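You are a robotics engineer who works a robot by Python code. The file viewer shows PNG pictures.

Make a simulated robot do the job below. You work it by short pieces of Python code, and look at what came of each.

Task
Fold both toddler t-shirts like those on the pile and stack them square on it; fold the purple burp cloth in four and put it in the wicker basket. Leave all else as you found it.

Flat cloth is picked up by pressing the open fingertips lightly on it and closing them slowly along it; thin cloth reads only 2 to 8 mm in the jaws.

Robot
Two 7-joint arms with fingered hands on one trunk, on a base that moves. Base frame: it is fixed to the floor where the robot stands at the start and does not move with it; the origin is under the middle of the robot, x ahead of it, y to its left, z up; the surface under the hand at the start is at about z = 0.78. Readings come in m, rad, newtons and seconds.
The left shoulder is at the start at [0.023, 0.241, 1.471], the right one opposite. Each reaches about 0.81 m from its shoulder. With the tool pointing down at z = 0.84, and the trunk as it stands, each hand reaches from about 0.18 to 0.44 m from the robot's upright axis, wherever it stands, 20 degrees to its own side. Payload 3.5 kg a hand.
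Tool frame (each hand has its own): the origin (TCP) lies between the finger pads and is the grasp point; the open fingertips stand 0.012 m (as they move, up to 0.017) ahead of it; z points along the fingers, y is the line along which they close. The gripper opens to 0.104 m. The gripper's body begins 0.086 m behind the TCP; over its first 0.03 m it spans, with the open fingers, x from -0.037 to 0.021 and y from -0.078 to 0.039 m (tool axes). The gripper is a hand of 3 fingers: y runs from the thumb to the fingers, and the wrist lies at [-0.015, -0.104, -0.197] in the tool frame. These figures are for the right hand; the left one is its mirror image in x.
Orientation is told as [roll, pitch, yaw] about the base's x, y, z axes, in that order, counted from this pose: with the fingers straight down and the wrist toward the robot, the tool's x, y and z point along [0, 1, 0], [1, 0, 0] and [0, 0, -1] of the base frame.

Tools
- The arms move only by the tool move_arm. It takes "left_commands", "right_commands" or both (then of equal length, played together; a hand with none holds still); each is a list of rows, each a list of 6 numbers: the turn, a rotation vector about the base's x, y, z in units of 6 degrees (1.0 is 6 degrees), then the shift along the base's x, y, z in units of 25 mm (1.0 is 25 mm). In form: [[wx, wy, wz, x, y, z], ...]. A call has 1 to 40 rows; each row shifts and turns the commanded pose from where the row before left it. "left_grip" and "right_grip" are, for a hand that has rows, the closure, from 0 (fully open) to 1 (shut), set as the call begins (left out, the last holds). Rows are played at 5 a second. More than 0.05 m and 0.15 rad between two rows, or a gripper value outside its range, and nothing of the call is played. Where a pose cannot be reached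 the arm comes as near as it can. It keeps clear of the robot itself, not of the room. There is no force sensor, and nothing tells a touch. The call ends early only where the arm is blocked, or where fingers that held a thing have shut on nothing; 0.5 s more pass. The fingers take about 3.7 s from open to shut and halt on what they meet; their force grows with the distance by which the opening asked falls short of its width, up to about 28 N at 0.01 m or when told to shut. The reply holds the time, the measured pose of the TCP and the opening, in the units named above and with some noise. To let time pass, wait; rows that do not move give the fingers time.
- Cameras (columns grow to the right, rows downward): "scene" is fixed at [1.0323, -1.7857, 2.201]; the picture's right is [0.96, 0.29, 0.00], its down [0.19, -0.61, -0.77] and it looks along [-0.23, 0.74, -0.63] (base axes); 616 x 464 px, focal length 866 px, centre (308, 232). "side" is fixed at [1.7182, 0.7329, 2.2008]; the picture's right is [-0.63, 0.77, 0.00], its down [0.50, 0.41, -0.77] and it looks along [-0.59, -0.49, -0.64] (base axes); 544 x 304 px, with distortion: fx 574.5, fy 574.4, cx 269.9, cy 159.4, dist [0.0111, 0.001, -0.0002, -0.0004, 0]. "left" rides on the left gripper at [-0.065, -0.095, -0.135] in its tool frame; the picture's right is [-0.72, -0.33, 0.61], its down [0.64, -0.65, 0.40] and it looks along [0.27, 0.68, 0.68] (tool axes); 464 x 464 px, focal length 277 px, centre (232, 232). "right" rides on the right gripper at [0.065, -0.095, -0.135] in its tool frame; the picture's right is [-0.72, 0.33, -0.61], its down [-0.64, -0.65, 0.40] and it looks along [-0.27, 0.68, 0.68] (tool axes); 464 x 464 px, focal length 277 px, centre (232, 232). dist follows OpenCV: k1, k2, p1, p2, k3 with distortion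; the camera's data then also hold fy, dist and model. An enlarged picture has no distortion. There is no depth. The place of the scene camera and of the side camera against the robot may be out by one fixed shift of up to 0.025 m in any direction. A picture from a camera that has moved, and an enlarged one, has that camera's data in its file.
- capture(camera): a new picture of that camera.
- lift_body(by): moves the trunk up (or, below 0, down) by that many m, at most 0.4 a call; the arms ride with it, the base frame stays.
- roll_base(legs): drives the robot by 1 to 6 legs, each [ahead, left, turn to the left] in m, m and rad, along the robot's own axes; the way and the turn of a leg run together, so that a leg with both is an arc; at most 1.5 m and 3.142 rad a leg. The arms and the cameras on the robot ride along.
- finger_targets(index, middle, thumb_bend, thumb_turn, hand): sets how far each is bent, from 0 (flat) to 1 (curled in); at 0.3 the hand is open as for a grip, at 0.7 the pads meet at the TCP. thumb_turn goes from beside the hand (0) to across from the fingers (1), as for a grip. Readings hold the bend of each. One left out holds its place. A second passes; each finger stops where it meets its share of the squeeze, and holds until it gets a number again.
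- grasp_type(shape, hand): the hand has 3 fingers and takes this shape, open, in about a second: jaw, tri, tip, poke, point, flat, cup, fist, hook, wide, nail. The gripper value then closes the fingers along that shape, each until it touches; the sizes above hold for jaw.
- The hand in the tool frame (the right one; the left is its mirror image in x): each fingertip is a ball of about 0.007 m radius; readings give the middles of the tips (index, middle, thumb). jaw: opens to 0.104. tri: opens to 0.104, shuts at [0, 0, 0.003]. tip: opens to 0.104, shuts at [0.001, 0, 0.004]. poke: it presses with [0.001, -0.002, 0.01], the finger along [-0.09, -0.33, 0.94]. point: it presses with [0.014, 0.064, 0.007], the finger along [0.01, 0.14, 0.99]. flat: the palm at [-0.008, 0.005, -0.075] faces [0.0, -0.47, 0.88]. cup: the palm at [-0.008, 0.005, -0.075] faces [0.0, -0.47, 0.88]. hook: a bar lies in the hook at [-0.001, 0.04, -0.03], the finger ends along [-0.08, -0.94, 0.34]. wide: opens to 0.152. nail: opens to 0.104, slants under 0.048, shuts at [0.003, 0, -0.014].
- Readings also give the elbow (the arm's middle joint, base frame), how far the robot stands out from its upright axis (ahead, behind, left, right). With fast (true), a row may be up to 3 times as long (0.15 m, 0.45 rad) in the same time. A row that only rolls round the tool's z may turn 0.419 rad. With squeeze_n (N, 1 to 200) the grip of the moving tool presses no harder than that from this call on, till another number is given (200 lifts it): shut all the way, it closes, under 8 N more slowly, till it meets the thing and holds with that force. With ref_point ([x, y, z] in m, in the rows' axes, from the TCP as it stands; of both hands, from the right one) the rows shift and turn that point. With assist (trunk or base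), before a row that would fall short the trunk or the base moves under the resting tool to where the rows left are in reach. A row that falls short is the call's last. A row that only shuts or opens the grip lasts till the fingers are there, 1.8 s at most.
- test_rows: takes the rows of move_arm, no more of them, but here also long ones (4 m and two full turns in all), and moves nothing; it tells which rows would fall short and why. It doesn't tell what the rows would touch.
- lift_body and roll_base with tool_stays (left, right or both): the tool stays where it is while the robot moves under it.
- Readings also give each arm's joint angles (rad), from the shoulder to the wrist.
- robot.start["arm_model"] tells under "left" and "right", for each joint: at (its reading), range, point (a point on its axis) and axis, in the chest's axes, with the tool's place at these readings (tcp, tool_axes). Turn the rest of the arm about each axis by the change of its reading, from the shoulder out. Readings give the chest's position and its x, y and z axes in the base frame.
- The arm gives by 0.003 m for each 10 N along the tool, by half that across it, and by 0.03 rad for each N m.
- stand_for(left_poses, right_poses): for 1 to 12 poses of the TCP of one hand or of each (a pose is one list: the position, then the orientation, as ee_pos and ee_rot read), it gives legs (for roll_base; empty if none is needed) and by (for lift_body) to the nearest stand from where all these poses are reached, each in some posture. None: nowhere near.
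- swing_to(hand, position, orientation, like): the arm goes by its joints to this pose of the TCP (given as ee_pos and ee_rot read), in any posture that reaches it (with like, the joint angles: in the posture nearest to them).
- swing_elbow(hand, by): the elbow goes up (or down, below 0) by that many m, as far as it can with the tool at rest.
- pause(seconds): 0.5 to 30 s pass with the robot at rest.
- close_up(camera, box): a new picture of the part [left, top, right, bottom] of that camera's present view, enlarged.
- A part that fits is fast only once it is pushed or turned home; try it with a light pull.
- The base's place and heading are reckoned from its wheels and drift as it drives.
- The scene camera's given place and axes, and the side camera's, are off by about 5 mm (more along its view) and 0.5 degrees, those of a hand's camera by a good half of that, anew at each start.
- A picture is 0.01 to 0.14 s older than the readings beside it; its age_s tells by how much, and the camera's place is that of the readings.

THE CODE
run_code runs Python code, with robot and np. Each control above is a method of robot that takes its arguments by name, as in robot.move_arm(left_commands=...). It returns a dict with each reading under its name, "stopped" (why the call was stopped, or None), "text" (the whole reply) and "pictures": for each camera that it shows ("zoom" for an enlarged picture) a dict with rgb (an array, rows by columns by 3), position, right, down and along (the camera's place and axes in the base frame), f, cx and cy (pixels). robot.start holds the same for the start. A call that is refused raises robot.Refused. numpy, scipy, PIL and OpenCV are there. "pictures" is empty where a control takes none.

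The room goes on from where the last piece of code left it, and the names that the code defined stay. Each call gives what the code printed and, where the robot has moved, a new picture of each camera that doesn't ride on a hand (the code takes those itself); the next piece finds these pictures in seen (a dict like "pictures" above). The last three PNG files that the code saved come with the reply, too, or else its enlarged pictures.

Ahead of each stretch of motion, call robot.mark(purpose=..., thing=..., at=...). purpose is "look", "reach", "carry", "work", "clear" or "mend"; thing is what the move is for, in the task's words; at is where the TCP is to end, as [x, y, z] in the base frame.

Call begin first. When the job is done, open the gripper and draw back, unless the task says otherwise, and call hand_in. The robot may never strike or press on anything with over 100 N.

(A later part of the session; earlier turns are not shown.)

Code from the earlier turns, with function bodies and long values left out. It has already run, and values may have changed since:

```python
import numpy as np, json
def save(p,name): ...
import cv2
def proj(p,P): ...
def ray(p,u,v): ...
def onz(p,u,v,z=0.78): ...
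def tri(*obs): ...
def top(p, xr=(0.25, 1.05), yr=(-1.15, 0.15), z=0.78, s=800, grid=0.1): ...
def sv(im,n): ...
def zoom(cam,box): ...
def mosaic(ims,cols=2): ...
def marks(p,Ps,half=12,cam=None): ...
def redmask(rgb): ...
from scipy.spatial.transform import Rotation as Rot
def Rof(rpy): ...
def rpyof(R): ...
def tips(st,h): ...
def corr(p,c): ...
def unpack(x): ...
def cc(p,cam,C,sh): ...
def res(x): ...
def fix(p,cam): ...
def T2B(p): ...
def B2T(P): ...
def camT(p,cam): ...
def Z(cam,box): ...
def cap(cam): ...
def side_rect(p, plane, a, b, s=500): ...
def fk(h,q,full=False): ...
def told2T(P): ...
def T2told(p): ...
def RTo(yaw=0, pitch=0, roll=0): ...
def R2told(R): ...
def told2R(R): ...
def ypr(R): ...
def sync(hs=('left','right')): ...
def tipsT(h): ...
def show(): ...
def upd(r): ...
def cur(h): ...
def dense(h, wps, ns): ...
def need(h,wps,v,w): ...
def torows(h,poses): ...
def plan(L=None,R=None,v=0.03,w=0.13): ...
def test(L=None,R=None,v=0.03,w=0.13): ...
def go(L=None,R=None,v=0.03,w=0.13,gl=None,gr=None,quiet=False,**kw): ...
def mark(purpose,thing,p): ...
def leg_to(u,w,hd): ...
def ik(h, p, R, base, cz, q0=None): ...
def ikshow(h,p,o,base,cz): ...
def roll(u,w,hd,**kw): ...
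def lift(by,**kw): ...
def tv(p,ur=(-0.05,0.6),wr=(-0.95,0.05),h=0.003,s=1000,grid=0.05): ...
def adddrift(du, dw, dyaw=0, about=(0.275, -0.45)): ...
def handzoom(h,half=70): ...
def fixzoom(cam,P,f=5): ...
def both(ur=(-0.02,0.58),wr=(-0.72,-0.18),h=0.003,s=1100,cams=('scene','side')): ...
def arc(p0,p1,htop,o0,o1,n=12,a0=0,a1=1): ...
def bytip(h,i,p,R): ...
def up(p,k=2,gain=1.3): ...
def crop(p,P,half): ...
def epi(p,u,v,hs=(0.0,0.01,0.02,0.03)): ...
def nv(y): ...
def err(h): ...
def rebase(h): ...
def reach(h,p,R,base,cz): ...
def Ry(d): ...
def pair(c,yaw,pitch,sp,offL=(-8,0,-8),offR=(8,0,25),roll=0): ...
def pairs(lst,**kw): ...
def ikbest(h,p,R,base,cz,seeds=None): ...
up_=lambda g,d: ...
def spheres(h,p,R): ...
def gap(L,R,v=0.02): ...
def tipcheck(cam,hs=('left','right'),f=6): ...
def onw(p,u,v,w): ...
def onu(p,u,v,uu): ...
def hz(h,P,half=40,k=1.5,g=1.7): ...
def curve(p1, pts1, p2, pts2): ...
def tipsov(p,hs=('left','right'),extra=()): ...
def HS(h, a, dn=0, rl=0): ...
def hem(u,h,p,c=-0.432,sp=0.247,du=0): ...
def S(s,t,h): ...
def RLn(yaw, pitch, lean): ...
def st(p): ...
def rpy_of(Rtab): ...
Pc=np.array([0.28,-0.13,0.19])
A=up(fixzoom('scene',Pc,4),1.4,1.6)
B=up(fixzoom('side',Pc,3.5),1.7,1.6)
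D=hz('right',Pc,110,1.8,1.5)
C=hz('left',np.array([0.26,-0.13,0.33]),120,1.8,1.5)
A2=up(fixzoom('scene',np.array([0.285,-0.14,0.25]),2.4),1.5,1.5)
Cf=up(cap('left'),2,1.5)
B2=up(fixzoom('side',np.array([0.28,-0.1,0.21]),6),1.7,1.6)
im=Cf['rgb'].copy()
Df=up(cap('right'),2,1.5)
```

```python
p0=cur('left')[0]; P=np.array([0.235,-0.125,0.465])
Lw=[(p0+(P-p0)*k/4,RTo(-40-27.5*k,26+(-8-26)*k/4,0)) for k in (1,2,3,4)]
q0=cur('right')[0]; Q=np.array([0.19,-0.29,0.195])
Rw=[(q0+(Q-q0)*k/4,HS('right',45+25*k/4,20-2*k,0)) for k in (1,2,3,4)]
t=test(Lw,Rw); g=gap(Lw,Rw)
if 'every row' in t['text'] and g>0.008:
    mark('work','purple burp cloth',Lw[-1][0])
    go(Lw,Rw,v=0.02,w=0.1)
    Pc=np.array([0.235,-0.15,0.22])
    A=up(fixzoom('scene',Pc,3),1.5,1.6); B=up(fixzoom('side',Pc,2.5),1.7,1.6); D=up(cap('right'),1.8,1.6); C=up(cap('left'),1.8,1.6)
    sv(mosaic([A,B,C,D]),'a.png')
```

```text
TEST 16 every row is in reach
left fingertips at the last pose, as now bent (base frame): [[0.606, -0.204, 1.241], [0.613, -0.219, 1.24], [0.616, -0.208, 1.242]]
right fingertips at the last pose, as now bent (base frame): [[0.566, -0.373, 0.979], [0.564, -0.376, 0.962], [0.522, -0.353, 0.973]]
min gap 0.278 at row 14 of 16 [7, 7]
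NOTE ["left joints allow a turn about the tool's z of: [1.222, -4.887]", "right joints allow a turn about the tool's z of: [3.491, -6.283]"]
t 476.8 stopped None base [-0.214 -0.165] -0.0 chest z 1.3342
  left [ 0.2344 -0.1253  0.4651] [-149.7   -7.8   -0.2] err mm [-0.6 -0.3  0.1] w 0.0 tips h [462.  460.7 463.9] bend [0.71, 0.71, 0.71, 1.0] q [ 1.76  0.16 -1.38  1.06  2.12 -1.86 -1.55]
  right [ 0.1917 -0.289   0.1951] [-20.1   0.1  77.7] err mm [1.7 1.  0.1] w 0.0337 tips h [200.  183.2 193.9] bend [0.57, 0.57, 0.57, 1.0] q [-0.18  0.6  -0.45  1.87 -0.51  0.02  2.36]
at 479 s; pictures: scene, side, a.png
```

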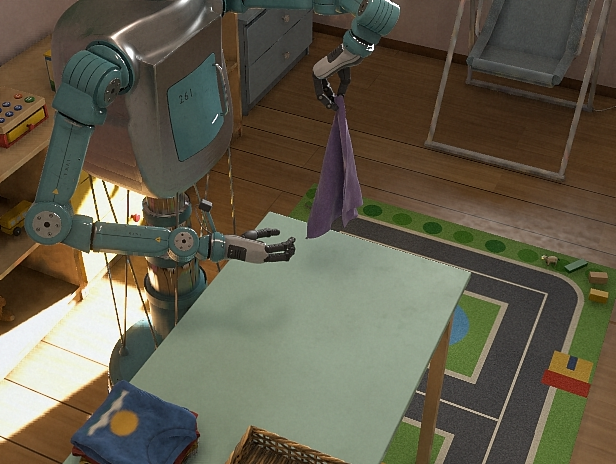

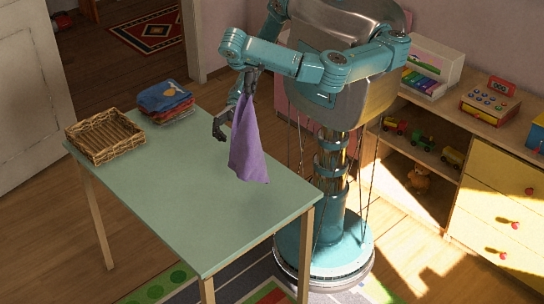

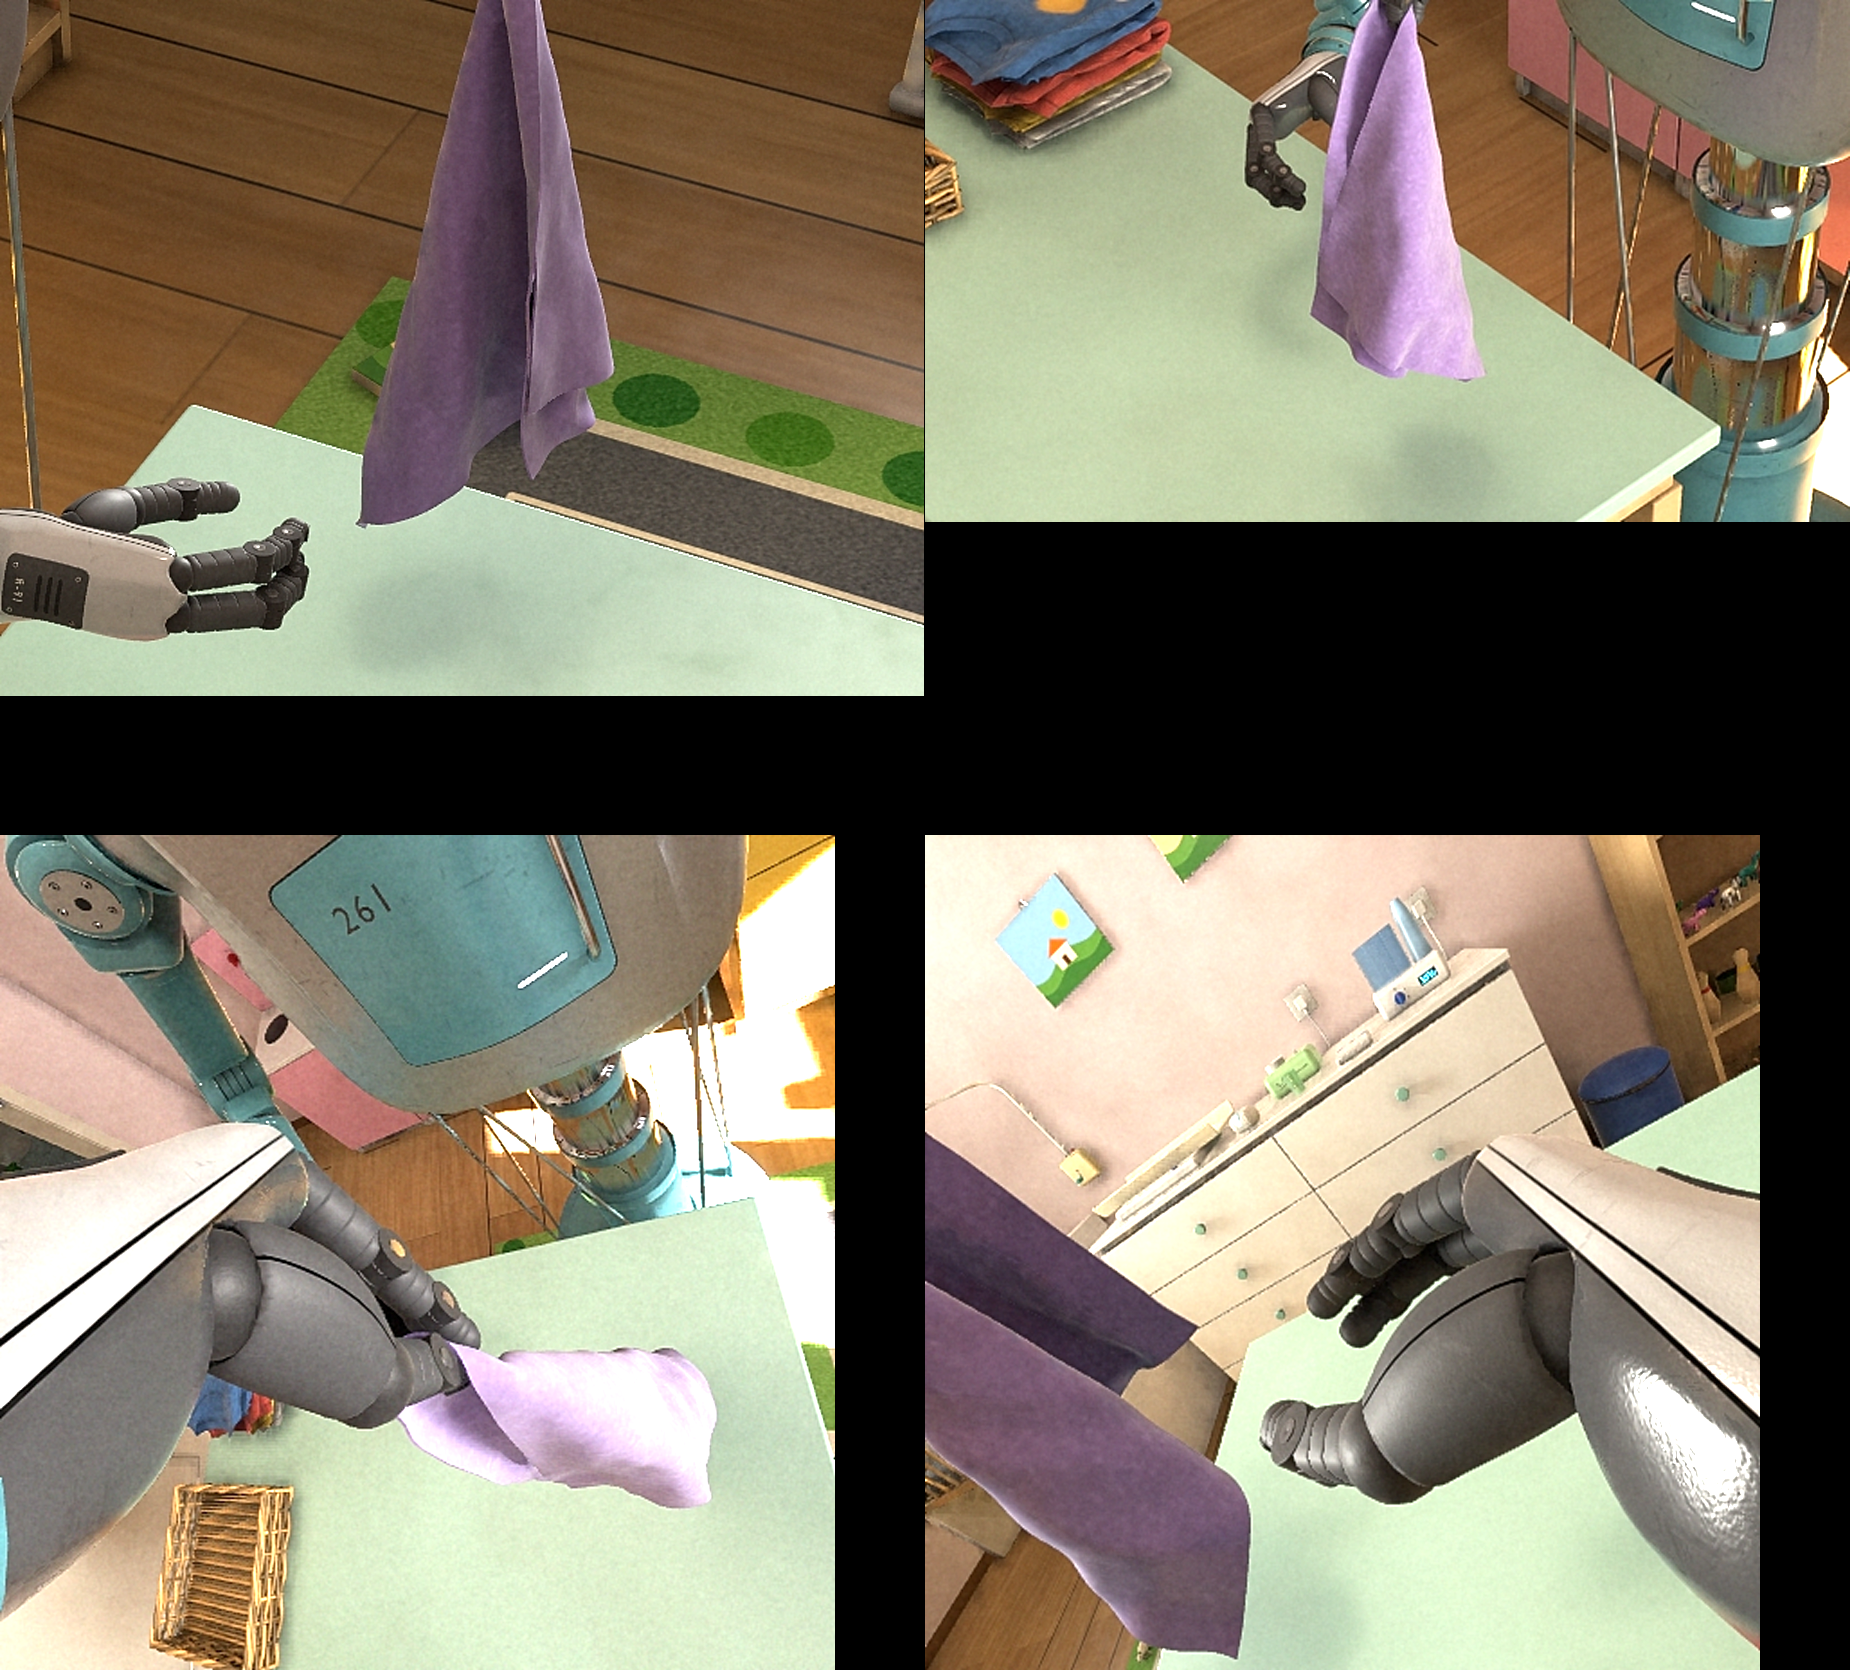

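```python
print('B',tri((A,533,478),(B,1311-925,314)),tri((A,533,478),(D,1198-925,1329-835)))
Pc=np.array([0.265,-0.14,0.2])
A=up(fixzoom('scene',Pc,6),1.5,1.7); B=up(fixzoom('side',Pc,6),1.7,1.5); D=hz('right',Pc,60,1.8,1.8); C=hz('left',Pc,60,1.8,1.0)
sv(mosaic([A,B,C,D]),'a.png')
```

```text
B (array([ 0.28888057, -0.18185877,  0.17893748]), [np.float64(0.0003138488857516437), np.float64(0.0003138488857515339)]) (array([ 0.28848757, -0.17976917,  0.17971434]), [np.float64(0.002131154260010906), np.float64(0.0021311542600109647)])
at 479 s; pictures: a.png
```

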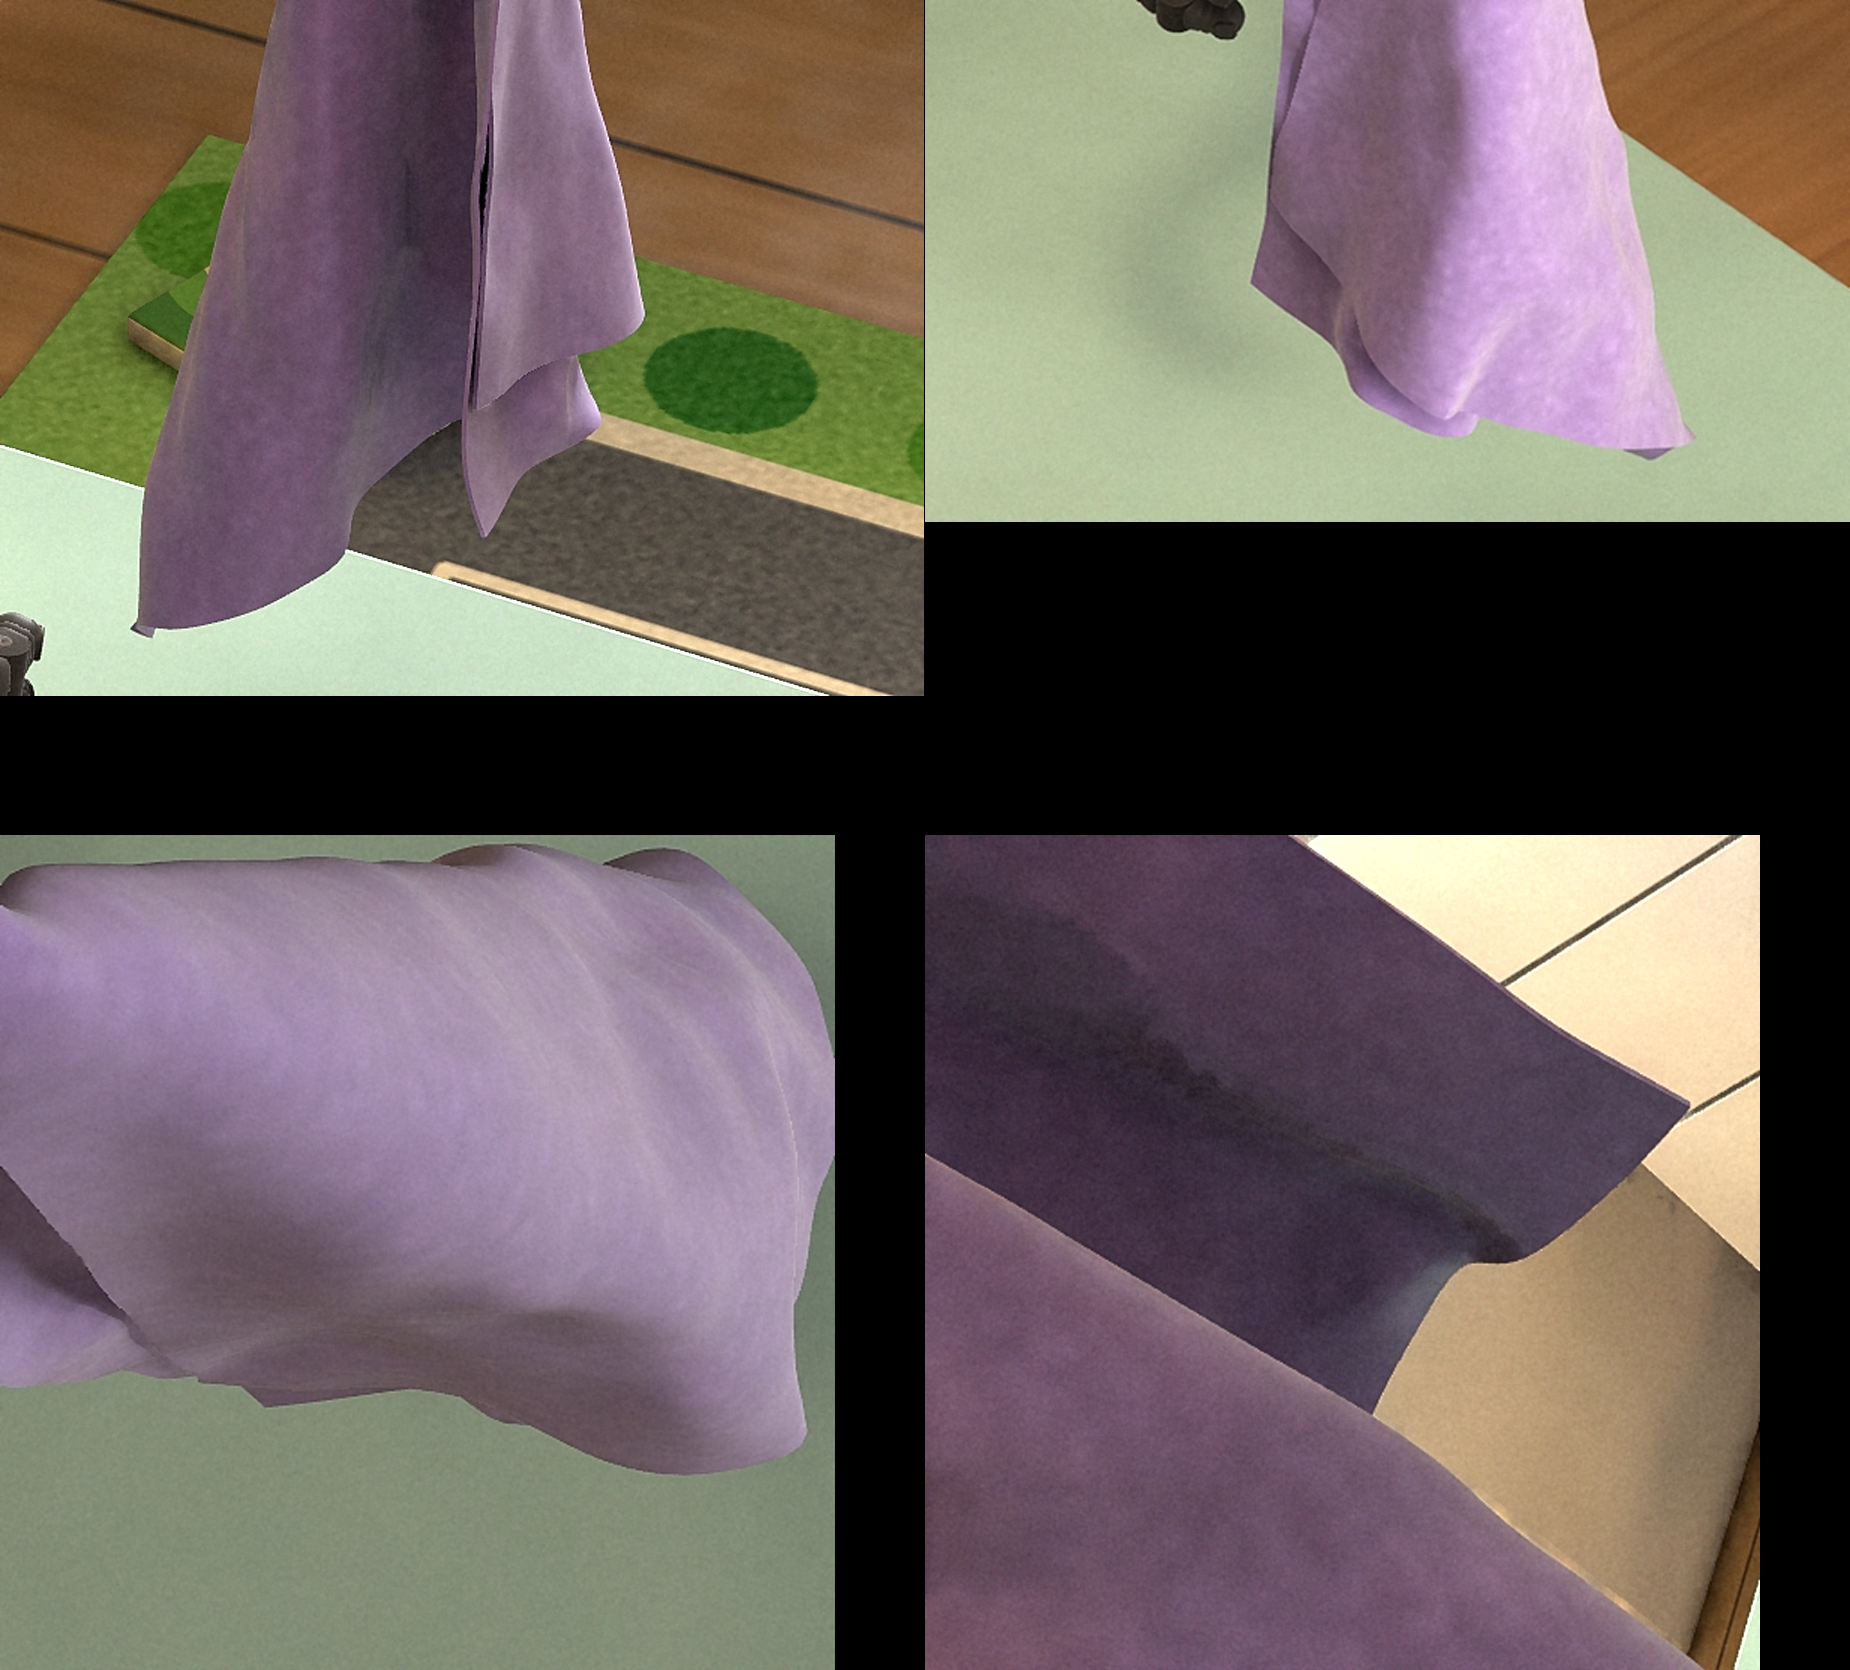

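```python
print('B',tri((A,486,536),(B,1252-925,282)),tri((A,486,536),(D,1690-925,1103-835)),tri((C,266,1407-835),(D,1690-925,1103-835)))
print('A',tri((A,478,408),(B,1272-925,207)))
print('A lobe',tri((A,643,318),(B,1448-925,417)))
print('B lobe',tri((A,599,422),(B,1465-925,432)))
print('B lower edge'); curve(D,[(x-925,y-835) for x,y in [(1640,1165),(1580,1222),(1520,1258),(1460,1270),(1410,1345)]],B,[(x-925,y) for x,y in [(1252,282),(1290,310),(1330,340),(1350,380),(1400,418),(1455,436)]])
print('A lower edge'); curve(A,[(500,395),(530,372),(570,355),(610,345)],B,[(x-925,y) for x,y in [(1272,207),(1305,243),(1335,280),(1355,320),(1385,375),(1440,415)]])
print('B side edge'); curve(D,[(x-925,y-835) for x,y in [(1600,1050),(1500,985),(1400,912),(1300,840)]],A,[(486,536),(470,490),(463,430),(468,330),(472,200),(476,100),(474,0)])
print('A side edge'); curve(B,[(x-925,y) for x,y in [(1275,160),(1288,100),(1300,50),(1315,5)]],A,[(478,408),(482,300),(488,200),(493,100),(490,0)])
```

```text
B (array([ 0.28946291, -0.18374807,  0.17984152]), [np.float64(0.00034179309641364997), np.float64(0.00034179309641371454)]) (array([ 0.28966003, -0.18319716,  0.18119334]), [np.float64(0.001556068988799904), np.float64(0.0015560689887998329)]) (array([ 0.2933896 , -0.17931688,  0.18074511]), [np.float64(0.00029609057480710187), np.float64(0.00029609057480695935)])
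A (array([ 0.28388057, -0.17693724,  0.2137953 ]), [np.float64(0.000625688608290104), np.float64(0.000625688608289978)])
A lobe (array([ 0.29121941, -0.08595011,  0.18426488]), [np.float64(0.002238061527447913), np.float64(0.0022380615274479035)])
B lobe (array([ 0.28017702, -0.09708681,  0.15842107]), [np.float64(0.007751564715938852), np.float64(0.007751564715938911)])
B lower edge
(715, 330) [ 0.2878 -0.1685  0.1783] 0.0001 34 200
(655, 387) [ 0.286  -0.1534  0.1757] 0.0001 69 200
(595, 423) [ 0.2905 -0.1351  0.1732] 0.0 111 200
(535, 435) [ 0.2936 -0.1211  0.1751] 0.0001 133 200
(485, 510) [ 0.2888 -0.1062  0.1699] 0.0 166 200
A lower edge
(500, 395) [ 0.2854 -0.1673  0.2122] 0.0 20 200
(530, 372) [ 0.2866 -0.15    0.2079] 0.0 61 200
(570, 355) [ 0.2904 -0.1317  0.2018] 0.0 109 200
(610, 345) [ 0.2944 -0.1135  0.1936] 0.0 150 200
B side edge
(675, 215) [ 0.2835 -0.1829  0.1996] 0.0001 55 240
(575, 150) [ 0.2813 -0.1811  0.2167] 0.0 89 240
(475, 77) [ 0.2806 -0.1792  0.2333] 0.0001 111 240
(375, 5) [ 0.2799 -0.1774  0.249 ] 0.0002 130 240
A side edge
(350, 160) [ 0.2829 -0.176   0.2329] 0.0 22 160
(363, 100) [ 0.2809 -0.1702  0.26  ] 0.0 61 160
(375, 50) [ 0.2791 -0.1651  0.2823] 0.0 95 160
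(390, 5) [ 0.2767 -0.1595  0.3022] 0.0 127 160
at 479 s; pictures: none, as the robot has not moved
```

```python
Rw=[(np.array([0.26,-0.245,0.195]),HS('right',84,6,0)),(np.array([0.287,-0.205,0.194]),HS('right',90,2,0))]
Rg=(np.array([0.287,-0.163,0.194]),HS('right',90,2,0))
t=test(None,Rw+[Rg]); g=gap(None,Rw+[Rg])
if 'every row' in t['text'] and g>0.008:
    mark('reach','purple burp cloth',Rg[0])
    go(None,Rw,v=0.02,w=0.1)
    Pc=np.array([0.285,-0.18,0.2])
    A=up(fixzoom('scene',Pc,6),1.5,1.7); B=up(fixzoom('side',Pc,6),1.7,1.5); D=hz('right',Pc,90,1.8,1.8); C=hz('left',Pc,60,1.8,1.0)
    sv(mosaic([A,B,C,D]),'a.png'); print(tipsT('right'))
```

```text
TEST 7 every row is in reach
right fingertips at the last pose, as now bent (base frame): [[0.681, -0.253, 0.979], [0.681, -0.254, 0.962], [0.634, -0.248, 0.973]]
min gap 0.216 at row 10 of 11 [7, 0]
NOTE ["right joints allow a turn about the tool's z of: [1.047, -0.524]"]
t 481.2 stopped None base [-0.214 -0.165] -0.0 chest z 1.3342
  left [ 0.2338 -0.1256  0.465 ] [-149.6   -7.8   -0.2] err mm [-1.2 -0.6  0. ] w 0.0 tips h [461.9 460.6 463.8] bend [0.71, 0.71, 0.71, 1.0] q [ 1.76  0.16 -1.38  1.06  2.12 -1.86 -1.55]
  right [ 0.2879 -0.2035  0.1943] [-0.   0.1 87.9] err mm [0.9 1.5 0.3] w 0.0337 tips h [200.1 182.9 193.6] bend [0.57, 0.57, 0.57, 1.0] q [ 0.44  0.41 -0.79  1.17 -0.41  0.52  2.47]
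[[ 0.3121317  -0.19914627  0.20009356]
 [ 0.31166589 -0.19967892  0.18290056]
 [ 0.2639441  -0.2002631   0.19363462]]
at 481 s; pictures: scene, side, a.png
```

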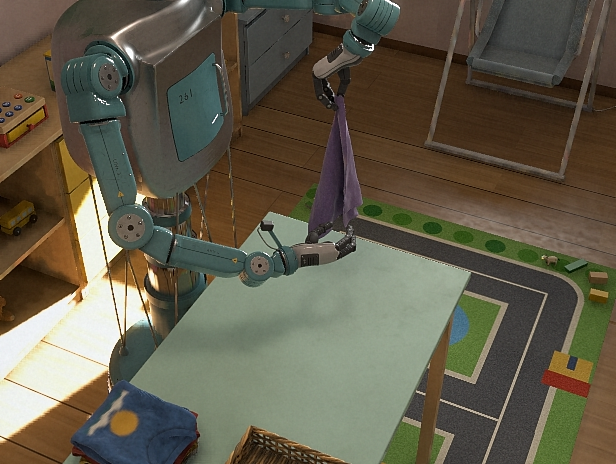

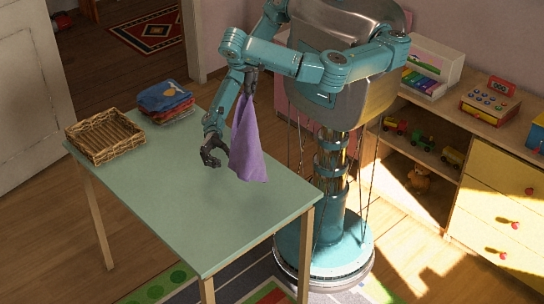

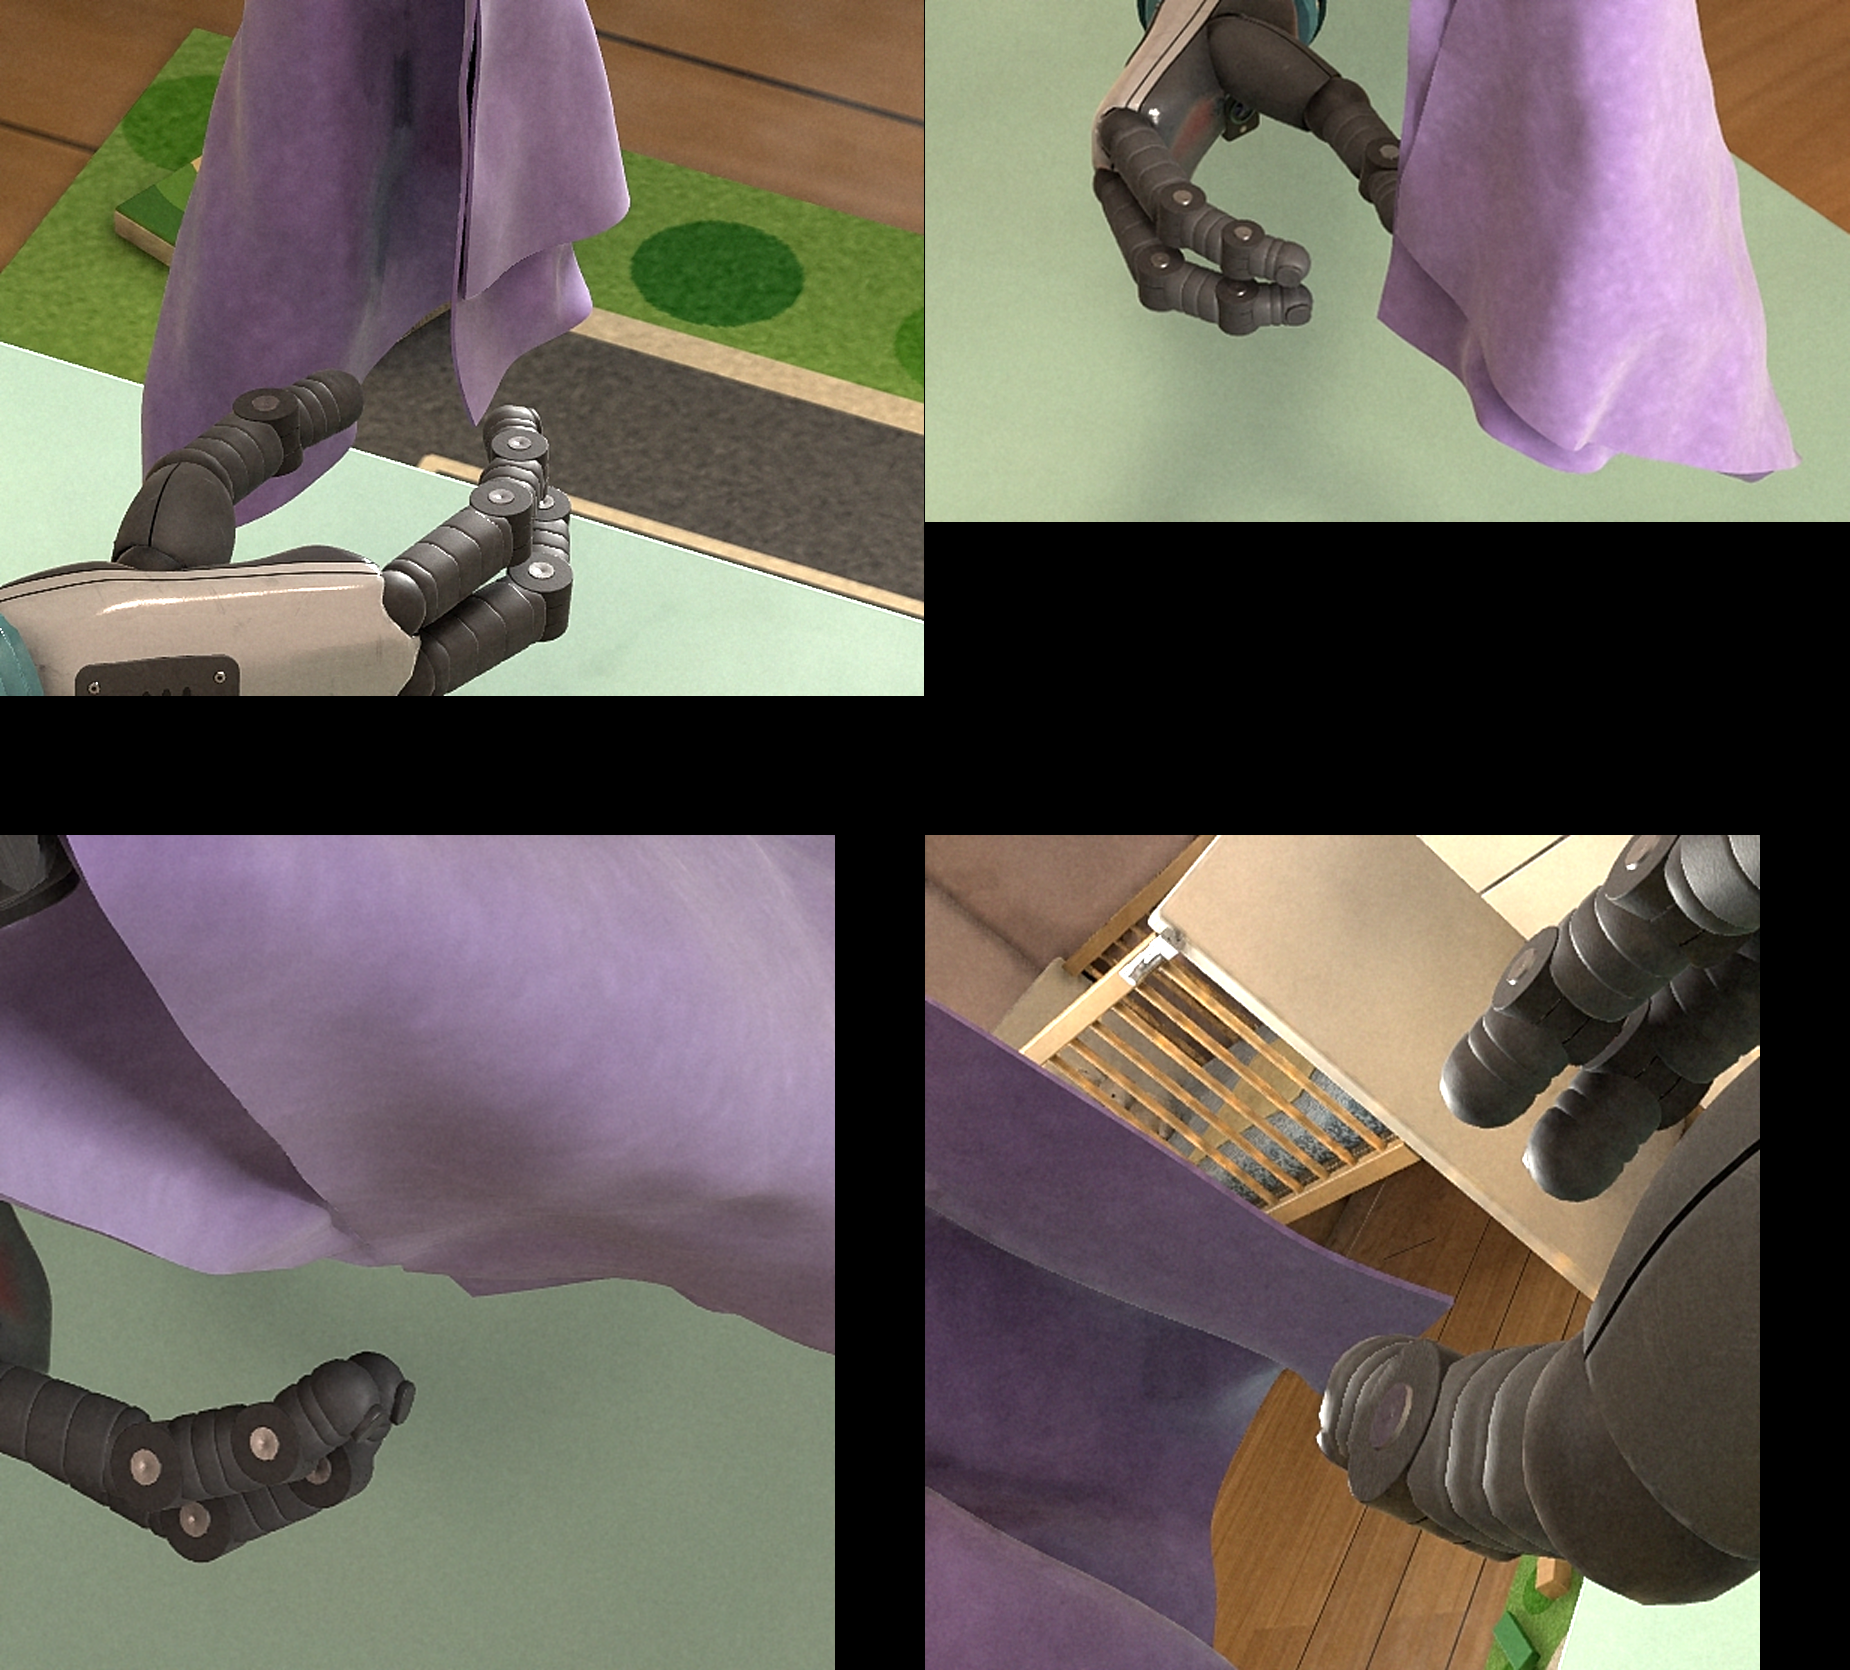

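```python
print('B',tri((A,477,425),(B,1378-925,317)),tri((A,477,425),(D,1452-925,1301-835)),tri((B,1378-925,317),(D,1452-925,1301-835)),tri((C,473,1296-835),(D,1452-925,1301-835)))
print('A',tri((A,466,299),(B,1397-925,240)))
print('index',tri((A,510,428),(B,1290-925,263)),tri((C,368,1385-835),(D,1483-925,1088-835)), tipsT('right')[0])
```

```text
B (array([ 0.28973076, -0.18144385,  0.17953752]), [np.float64(0.0003576978985155286), np.float64(0.00035769789851550806)]) (array([ 0.28990088, -0.18130237,  0.18095899]), [np.float64(0.0013830416415435013), np.float64(0.0013830416415435086)]) (array([ 0.29039628, -0.17964777,  0.18146334]), [np.float64(0.00030161736422348607), np.float64(0.00030161736422365217)]) (array([ 0.29271091, -0.17689704,  0.18010476]), [np.float64(0.0008921260129018865), np.float64(0.0008921260129018958)])
A (array([ 0.2837448 , -0.17565942,  0.21347159]), [np.float64(0.0006046365489420966), np.float64(0.0006046365489420085)])
index (array([ 0.30746988, -0.20286916,  0.20001903]), [np.float64(0.00018435002368254392), np.float64(0.00018435002368253947)]) (array([ 0.31047035, -0.19458741,  0.19889741]), [np.float64(0.0011533177170409848), np.float64(0.0011533177170411333)]) [ 0.3121317  -0.19914627  0.20009356]
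at 481 s; pictures: none, as the robot has not moved
```

```python
Rg=(np.array([0.2895,-0.160,0.194]),HS('right',90,2,0))
mark('reach','purple burp cloth',Rg[0])
go(None,[Rg],v=0.012,quiet=True)
go(None,[(Rg[0]+[0,0,1e-5*k],Rg[1]) for k in range(1,9)],gr=1.0)
Pc=np.array([0.285,-0.165,0.2])
A=up(fixzoom('scene',Pc,6),1.5,1.7); B=up(fixzoom('side',Pc,6),1.7,1.5); D=hz('right',Pc,90,1.8,1.8); C=hz('left',Pc,60,1.8,1.0)
sv(mosaic([A,B,C,D]),'a.png'); print(tipsT('right'))
```

```text
NOTE ["right joints allow a turn about the tool's z of: [1.047, -0.524]"]
NOTE ["right joints allow a turn about the tool's z of: [1.047, -0.524]"]
t 485.9 stopped None base [-0.214 -0.165] -0.0 chest z 1.3342
  left [ 0.2341 -0.1254  0.4648] [-149.6   -7.8   -0.2] err mm [-0.9 -0.4 -0.2] w 0.0 tips h [461.7 460.4 463.6] bend [0.71, 0.71, 0.71, 1.0] q [ 1.76  0.16 -1.38  1.06  2.12 -1.86 -1.55]
  right [ 0.2907 -0.1584  0.194 ] [-0.   0.1 87.9] err mm [ 1.2  1.6 -0.1] w 0.0 tips h [200.1 181.8 194.5] bend [0.7, 0.72, 0.7, 1.0] q [ 0.46  0.31 -0.82  1.14 -0.42  0.46  2.44]
[[ 0.29119232 -0.1532009   0.20011278]
 [ 0.28922773 -0.15637538  0.18181324]
 [ 0.2848028  -0.15530692  0.19447375]]
at 486 s; pictures: scene, side, a.png
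```

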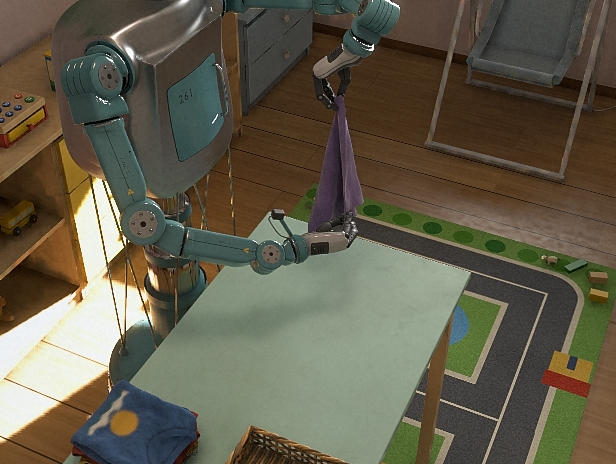

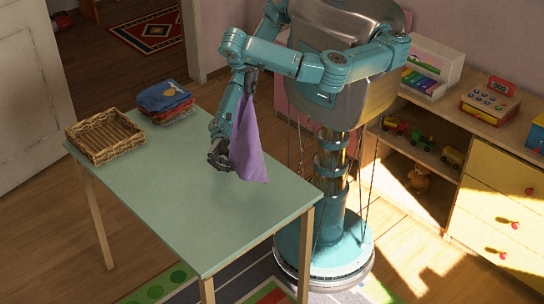

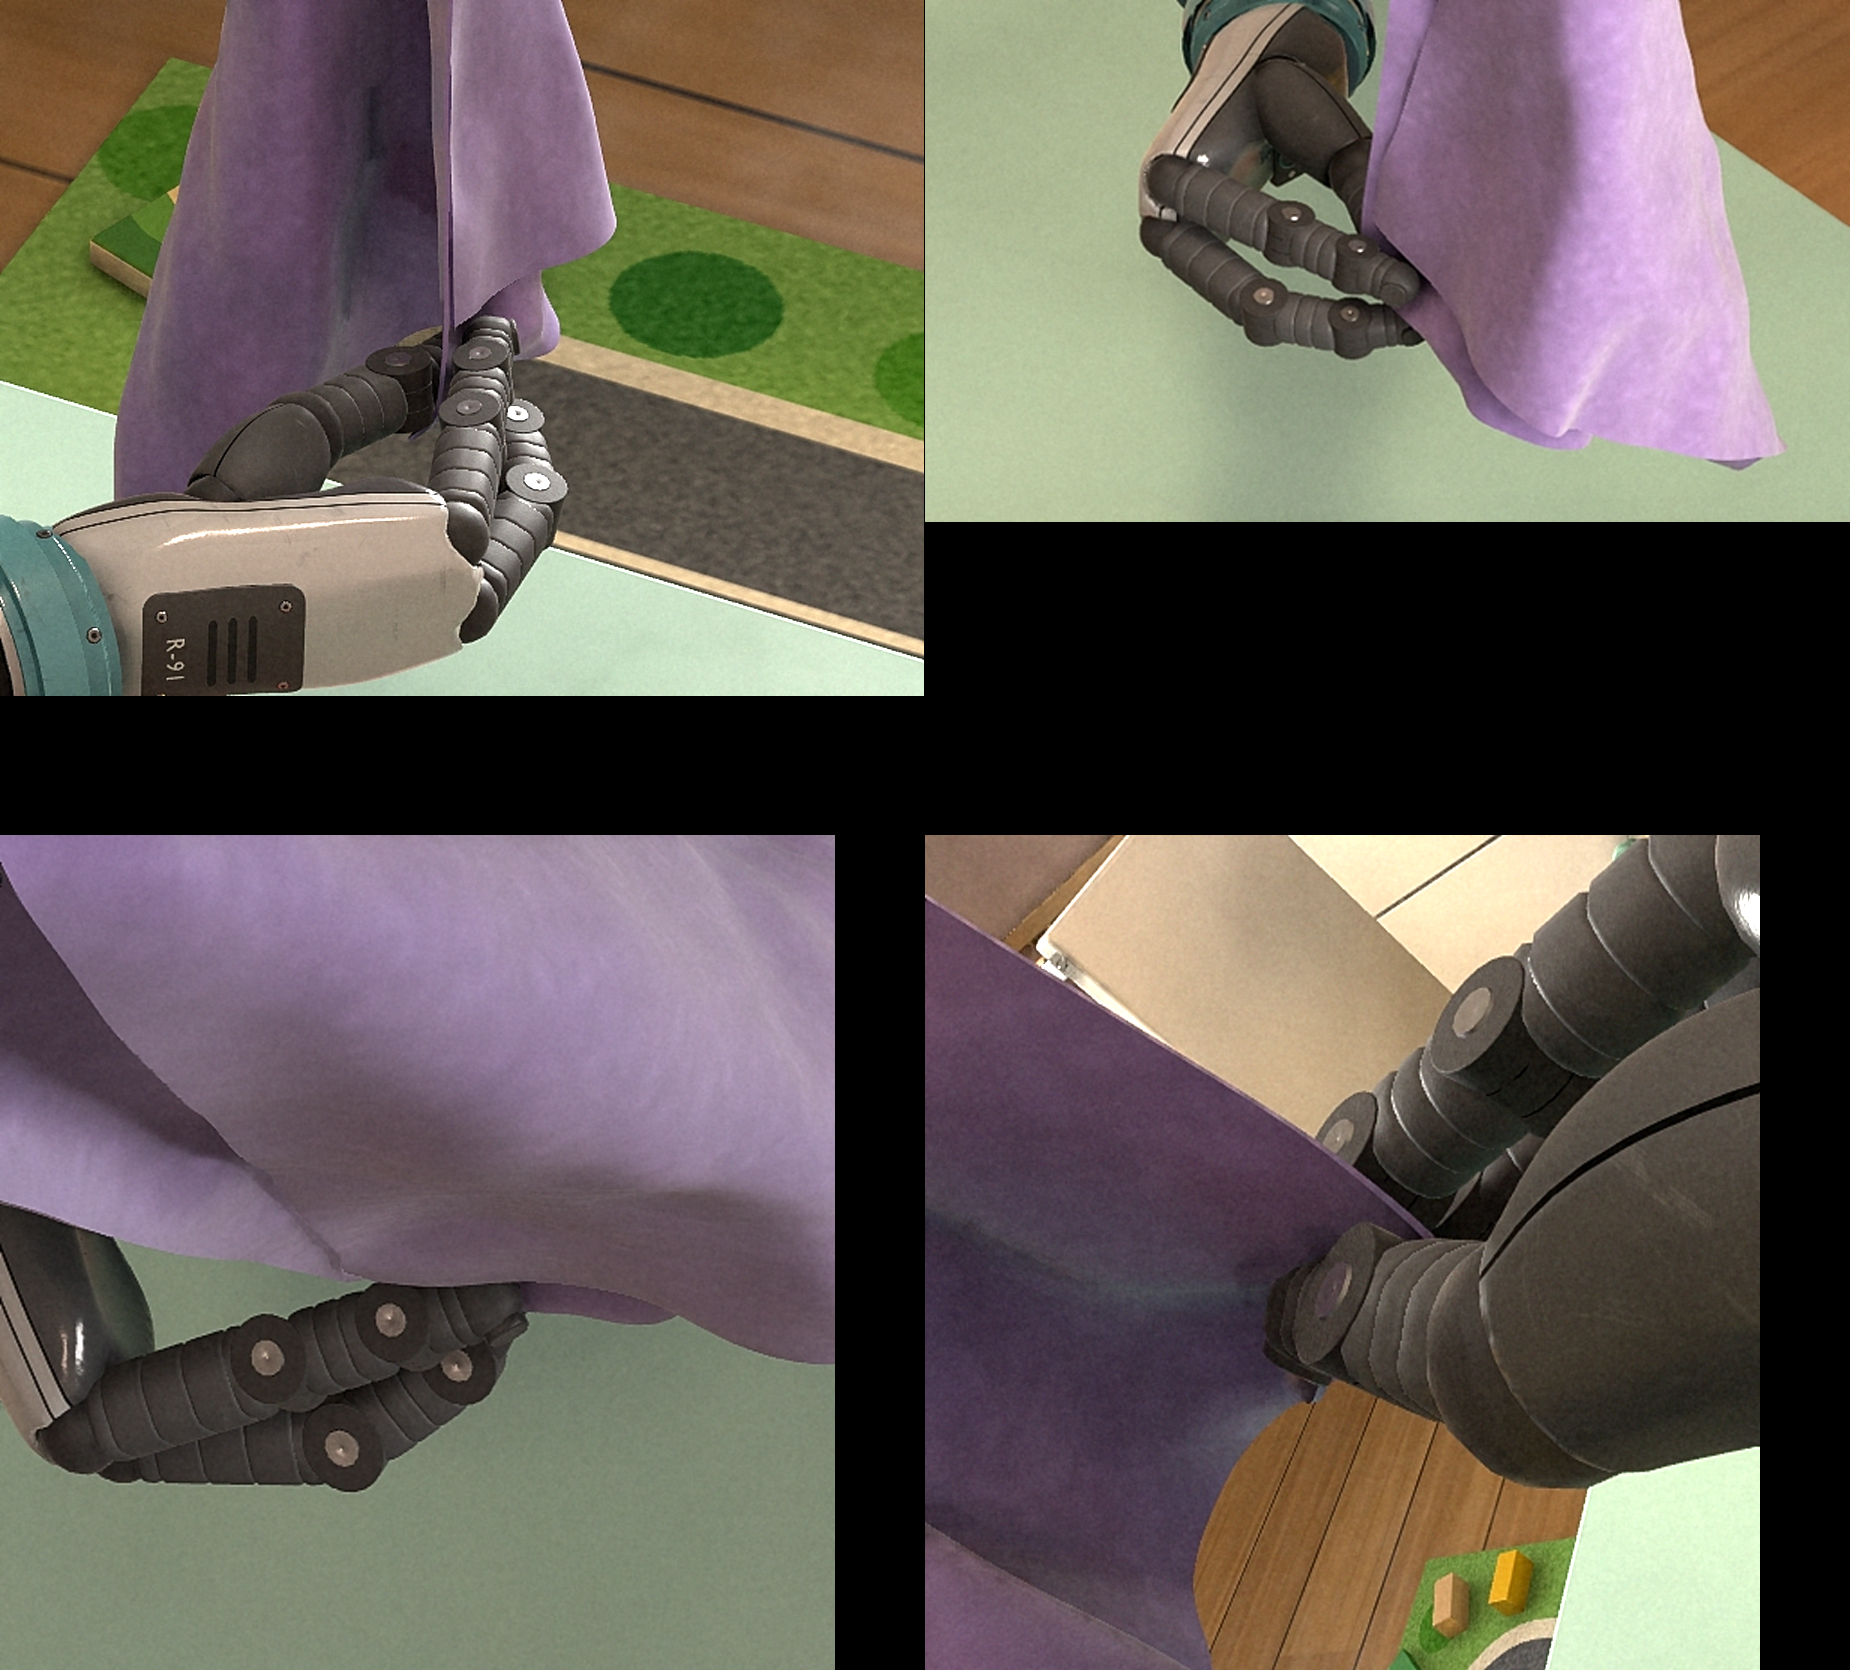

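```python
from scipy.spatial.transform import Slerp
AL=35
E=nv(AL-90); F=nv(AL)
def dp(c,p,s=0.268,pl=None,dh=0):
    c=np.array(c,float); pl=p if pl is None else pl
    return (c-E*s/2+[0,0,dh/2],RTo(AL-180,-pl,0)),(c+E*s/2-[0,0,dh/2],RTo(AL,p,0))
def sl(Ra,Rb,t): return Slerp([0,1],Rot.from_matrix([Ra,Rb]))(t).as_matrix()
c0=np.array([0.185,-0.275,0.335])
Lt,Rt=dp(c0,12,0.266,12)
(l0,RL0),(r0,RR0)=cur('left'),cur('right')
d0=r0-l0; print(d0,np.linalg.norm(d0))
Lw=[];Rw=[]
for t_,th,hl in ((0.25,58,0.452),(0.5,39,0.428),(0.75,19,0.387),(1,0,0.335)):
    l=l0+(Lt[0]-l0)*t_; l[2]=hl; az=-32+(AL-90+32)*min(1,t_*1.5)
    r=l+0.266*(np.cos(np.radians(th))*nv(az)+[0,0,-np.sin(np.radians(th))])
    Lw.append((l,sl(RL0,Lt[1],t_))); Rw.append((r,sl(RR0,Rt[1],t_))); print(l.round(3),r.round(3))
t=test(Lw,Rw); g=gap(Lw,Rw)
def cf(f,h): return np.array([c0[0],c0[1],h])+F*f
more=[dp(cf(0.05,0.22),10),dp(cf(0.17,0.12),12),dp(cf(0.1,0.09),25),dp(cf(0.02,0.03),38,pl=32)]
t2=test(Lw+[m[0] for m in more],Rw+[m[1] for m in more]); print(more[1][1][0],more[3][0][0])
```

```text
[ 0.0545  -0.035   -0.27092] 0.27855501503293745
[ 0.203 -0.135  0.452] [ 0.31  -0.227  0.226]
[ 0.172 -0.146  0.428] [ 0.307 -0.302  0.261]
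[ 0.14  -0.156  0.387] [ 0.285 -0.362  0.3  ]
[ 0.109 -0.166  0.335] [ 0.261 -0.384  0.335]
TEST 16 every row is in reach
left fingertips at the last pose, as now bent (base frame): [[0.475, -0.227, 1.112], [0.482, -0.242, 1.11], [0.484, -0.232, 1.114]]
right fingertips at the last pose, as now bent (base frame): [[0.599, -0.462, 1.11], [0.605, -0.48, 1.111], [0.596, -0.471, 1.11]]
min gap 0.165 at row 16 of 17 [5, 0]
TEST 34 every row is in reach
left fingertips at the last pose, as now bent (base frame): [[0.493, -0.216, 0.807], [0.501, -0.232, 0.805], [0.501, -0.222, 0.811]]
right fingertips at the last pose, as now bent (base frame): [[0.619, -0.453, 0.806], [0.624, -0.471, 0.805], [0.616, -0.462, 0.803]]
[ 0.40111509 -0.28725838  0.12      ] [ 0.1245238 -0.1537621  0.03     ]
at 486 s; pictures: scene, side
```

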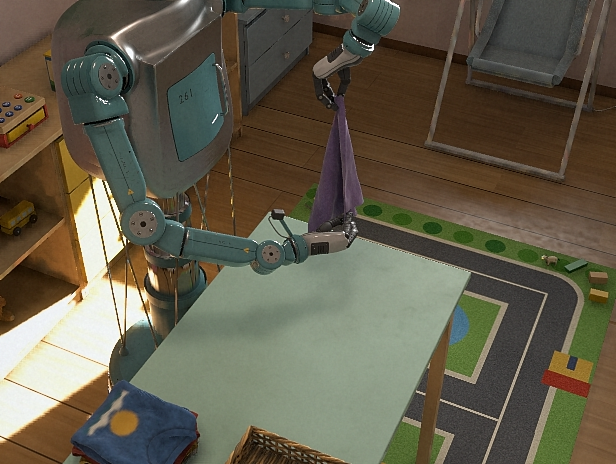

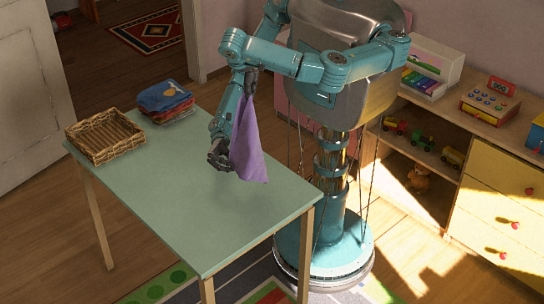

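```python
c0=np.array([0.16,-0.28,0.335])
Lt,Rt=dp(c0,12,0.266,12)
Lw=[];Rw=[]
for t_,th,hl in ((0.25,58,0.452),(0.5,39,0.428),(0.75,19,0.387),(1,0,0.335)):
    l=l0+(Lt[0]-l0)*t_; l[2]=hl; az=-32+(AL-90+32)*min(1,t_*1.5)
    r=l+0.266*(np.cos(np.radians(th))*nv(az)+[0,0,-np.sin(np.radians(th))])
    Lw.append((l,sl(RL0,Lt[1],t_))); Rw.append((r,sl(RR0,Rt[1],t_)))
more=[dp(cf(0.05,0.22),10),dp(cf(0.17,0.12),12),dp(cf(0.1,0.09),25),dp(cf(0.02,0.03),38,pl=32)]
t2=test(Lw+[m[0] for m in more],Rw+[m[1] for m in more]); g=gap(Lw,Rw)
def look4(Pc,fs=2.4,fd=2.2,name='a.png'):
    global A,B,C,D
    A=up(fixzoom('scene',np.array(Pc),fs),1.5,1.6); B=up(fixzoom('side',np.array(Pc),fd),1.7,1.5); D=up(cap('right'),1.5,1.5); C=up(cap('left'),1.5,1.4)
    sv(mosaic([A,B,C,D]),name)
if 'every row' in t2['text'] and g>0.008:
    mark('work','purple burp cloth',Rw[-1][0])
    go(Lw,Rw,v=0.02,w=0.1)
    look4((0.16,-0.28,0.19))
```

```text
TEST 34 every row is in reach
left fingertips at the last pose, as now bent (base frame): [[0.467, -0.218, 0.807], [0.475, -0.233, 0.805], [0.476, -0.224, 0.811]]
right fingertips at the last pose, as now bent (base frame): [[0.593, -0.455, 0.806], [0.599, -0.473, 0.805], [0.591, -0.464, 0.803]]
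min gap 0.165 at row 16 of 17 [5, 0]
NOTE ["left joints allow a turn about the tool's z of: [2.618, -1.047]", "right joints allow a turn about the tool's z of: [2.269, 0.0]"]
t 491.1 stopped None base [-0.214 -0.165] -0.0 chest z 1.3347
  left [ 0.0817 -0.1703  0.3351] [-1.45e+02 -1.18e+01 -1.00e-01] err mm [-2.   0.7  0.1] w 0.0 tips h [332.  331.  334.3] bend [0.71, 0.71, 0.71, 1.0] q [ 1.56  0.28 -1.52  1.88  1.88 -1.36 -0.96]
  right [ 0.2371 -0.3871  0.3355] [35.2 12.2  0. ] err mm [0.8 1.8 0.5] w 0.0 tips h [331.3 331.5 333.1] bend [0.69, 0.72, 0.71, 1.0] q [ 2.24  1.12 -2.49  2.18  0.91 -0.39  0.86]
at 493 s; pictures: scene, side, a.png
```

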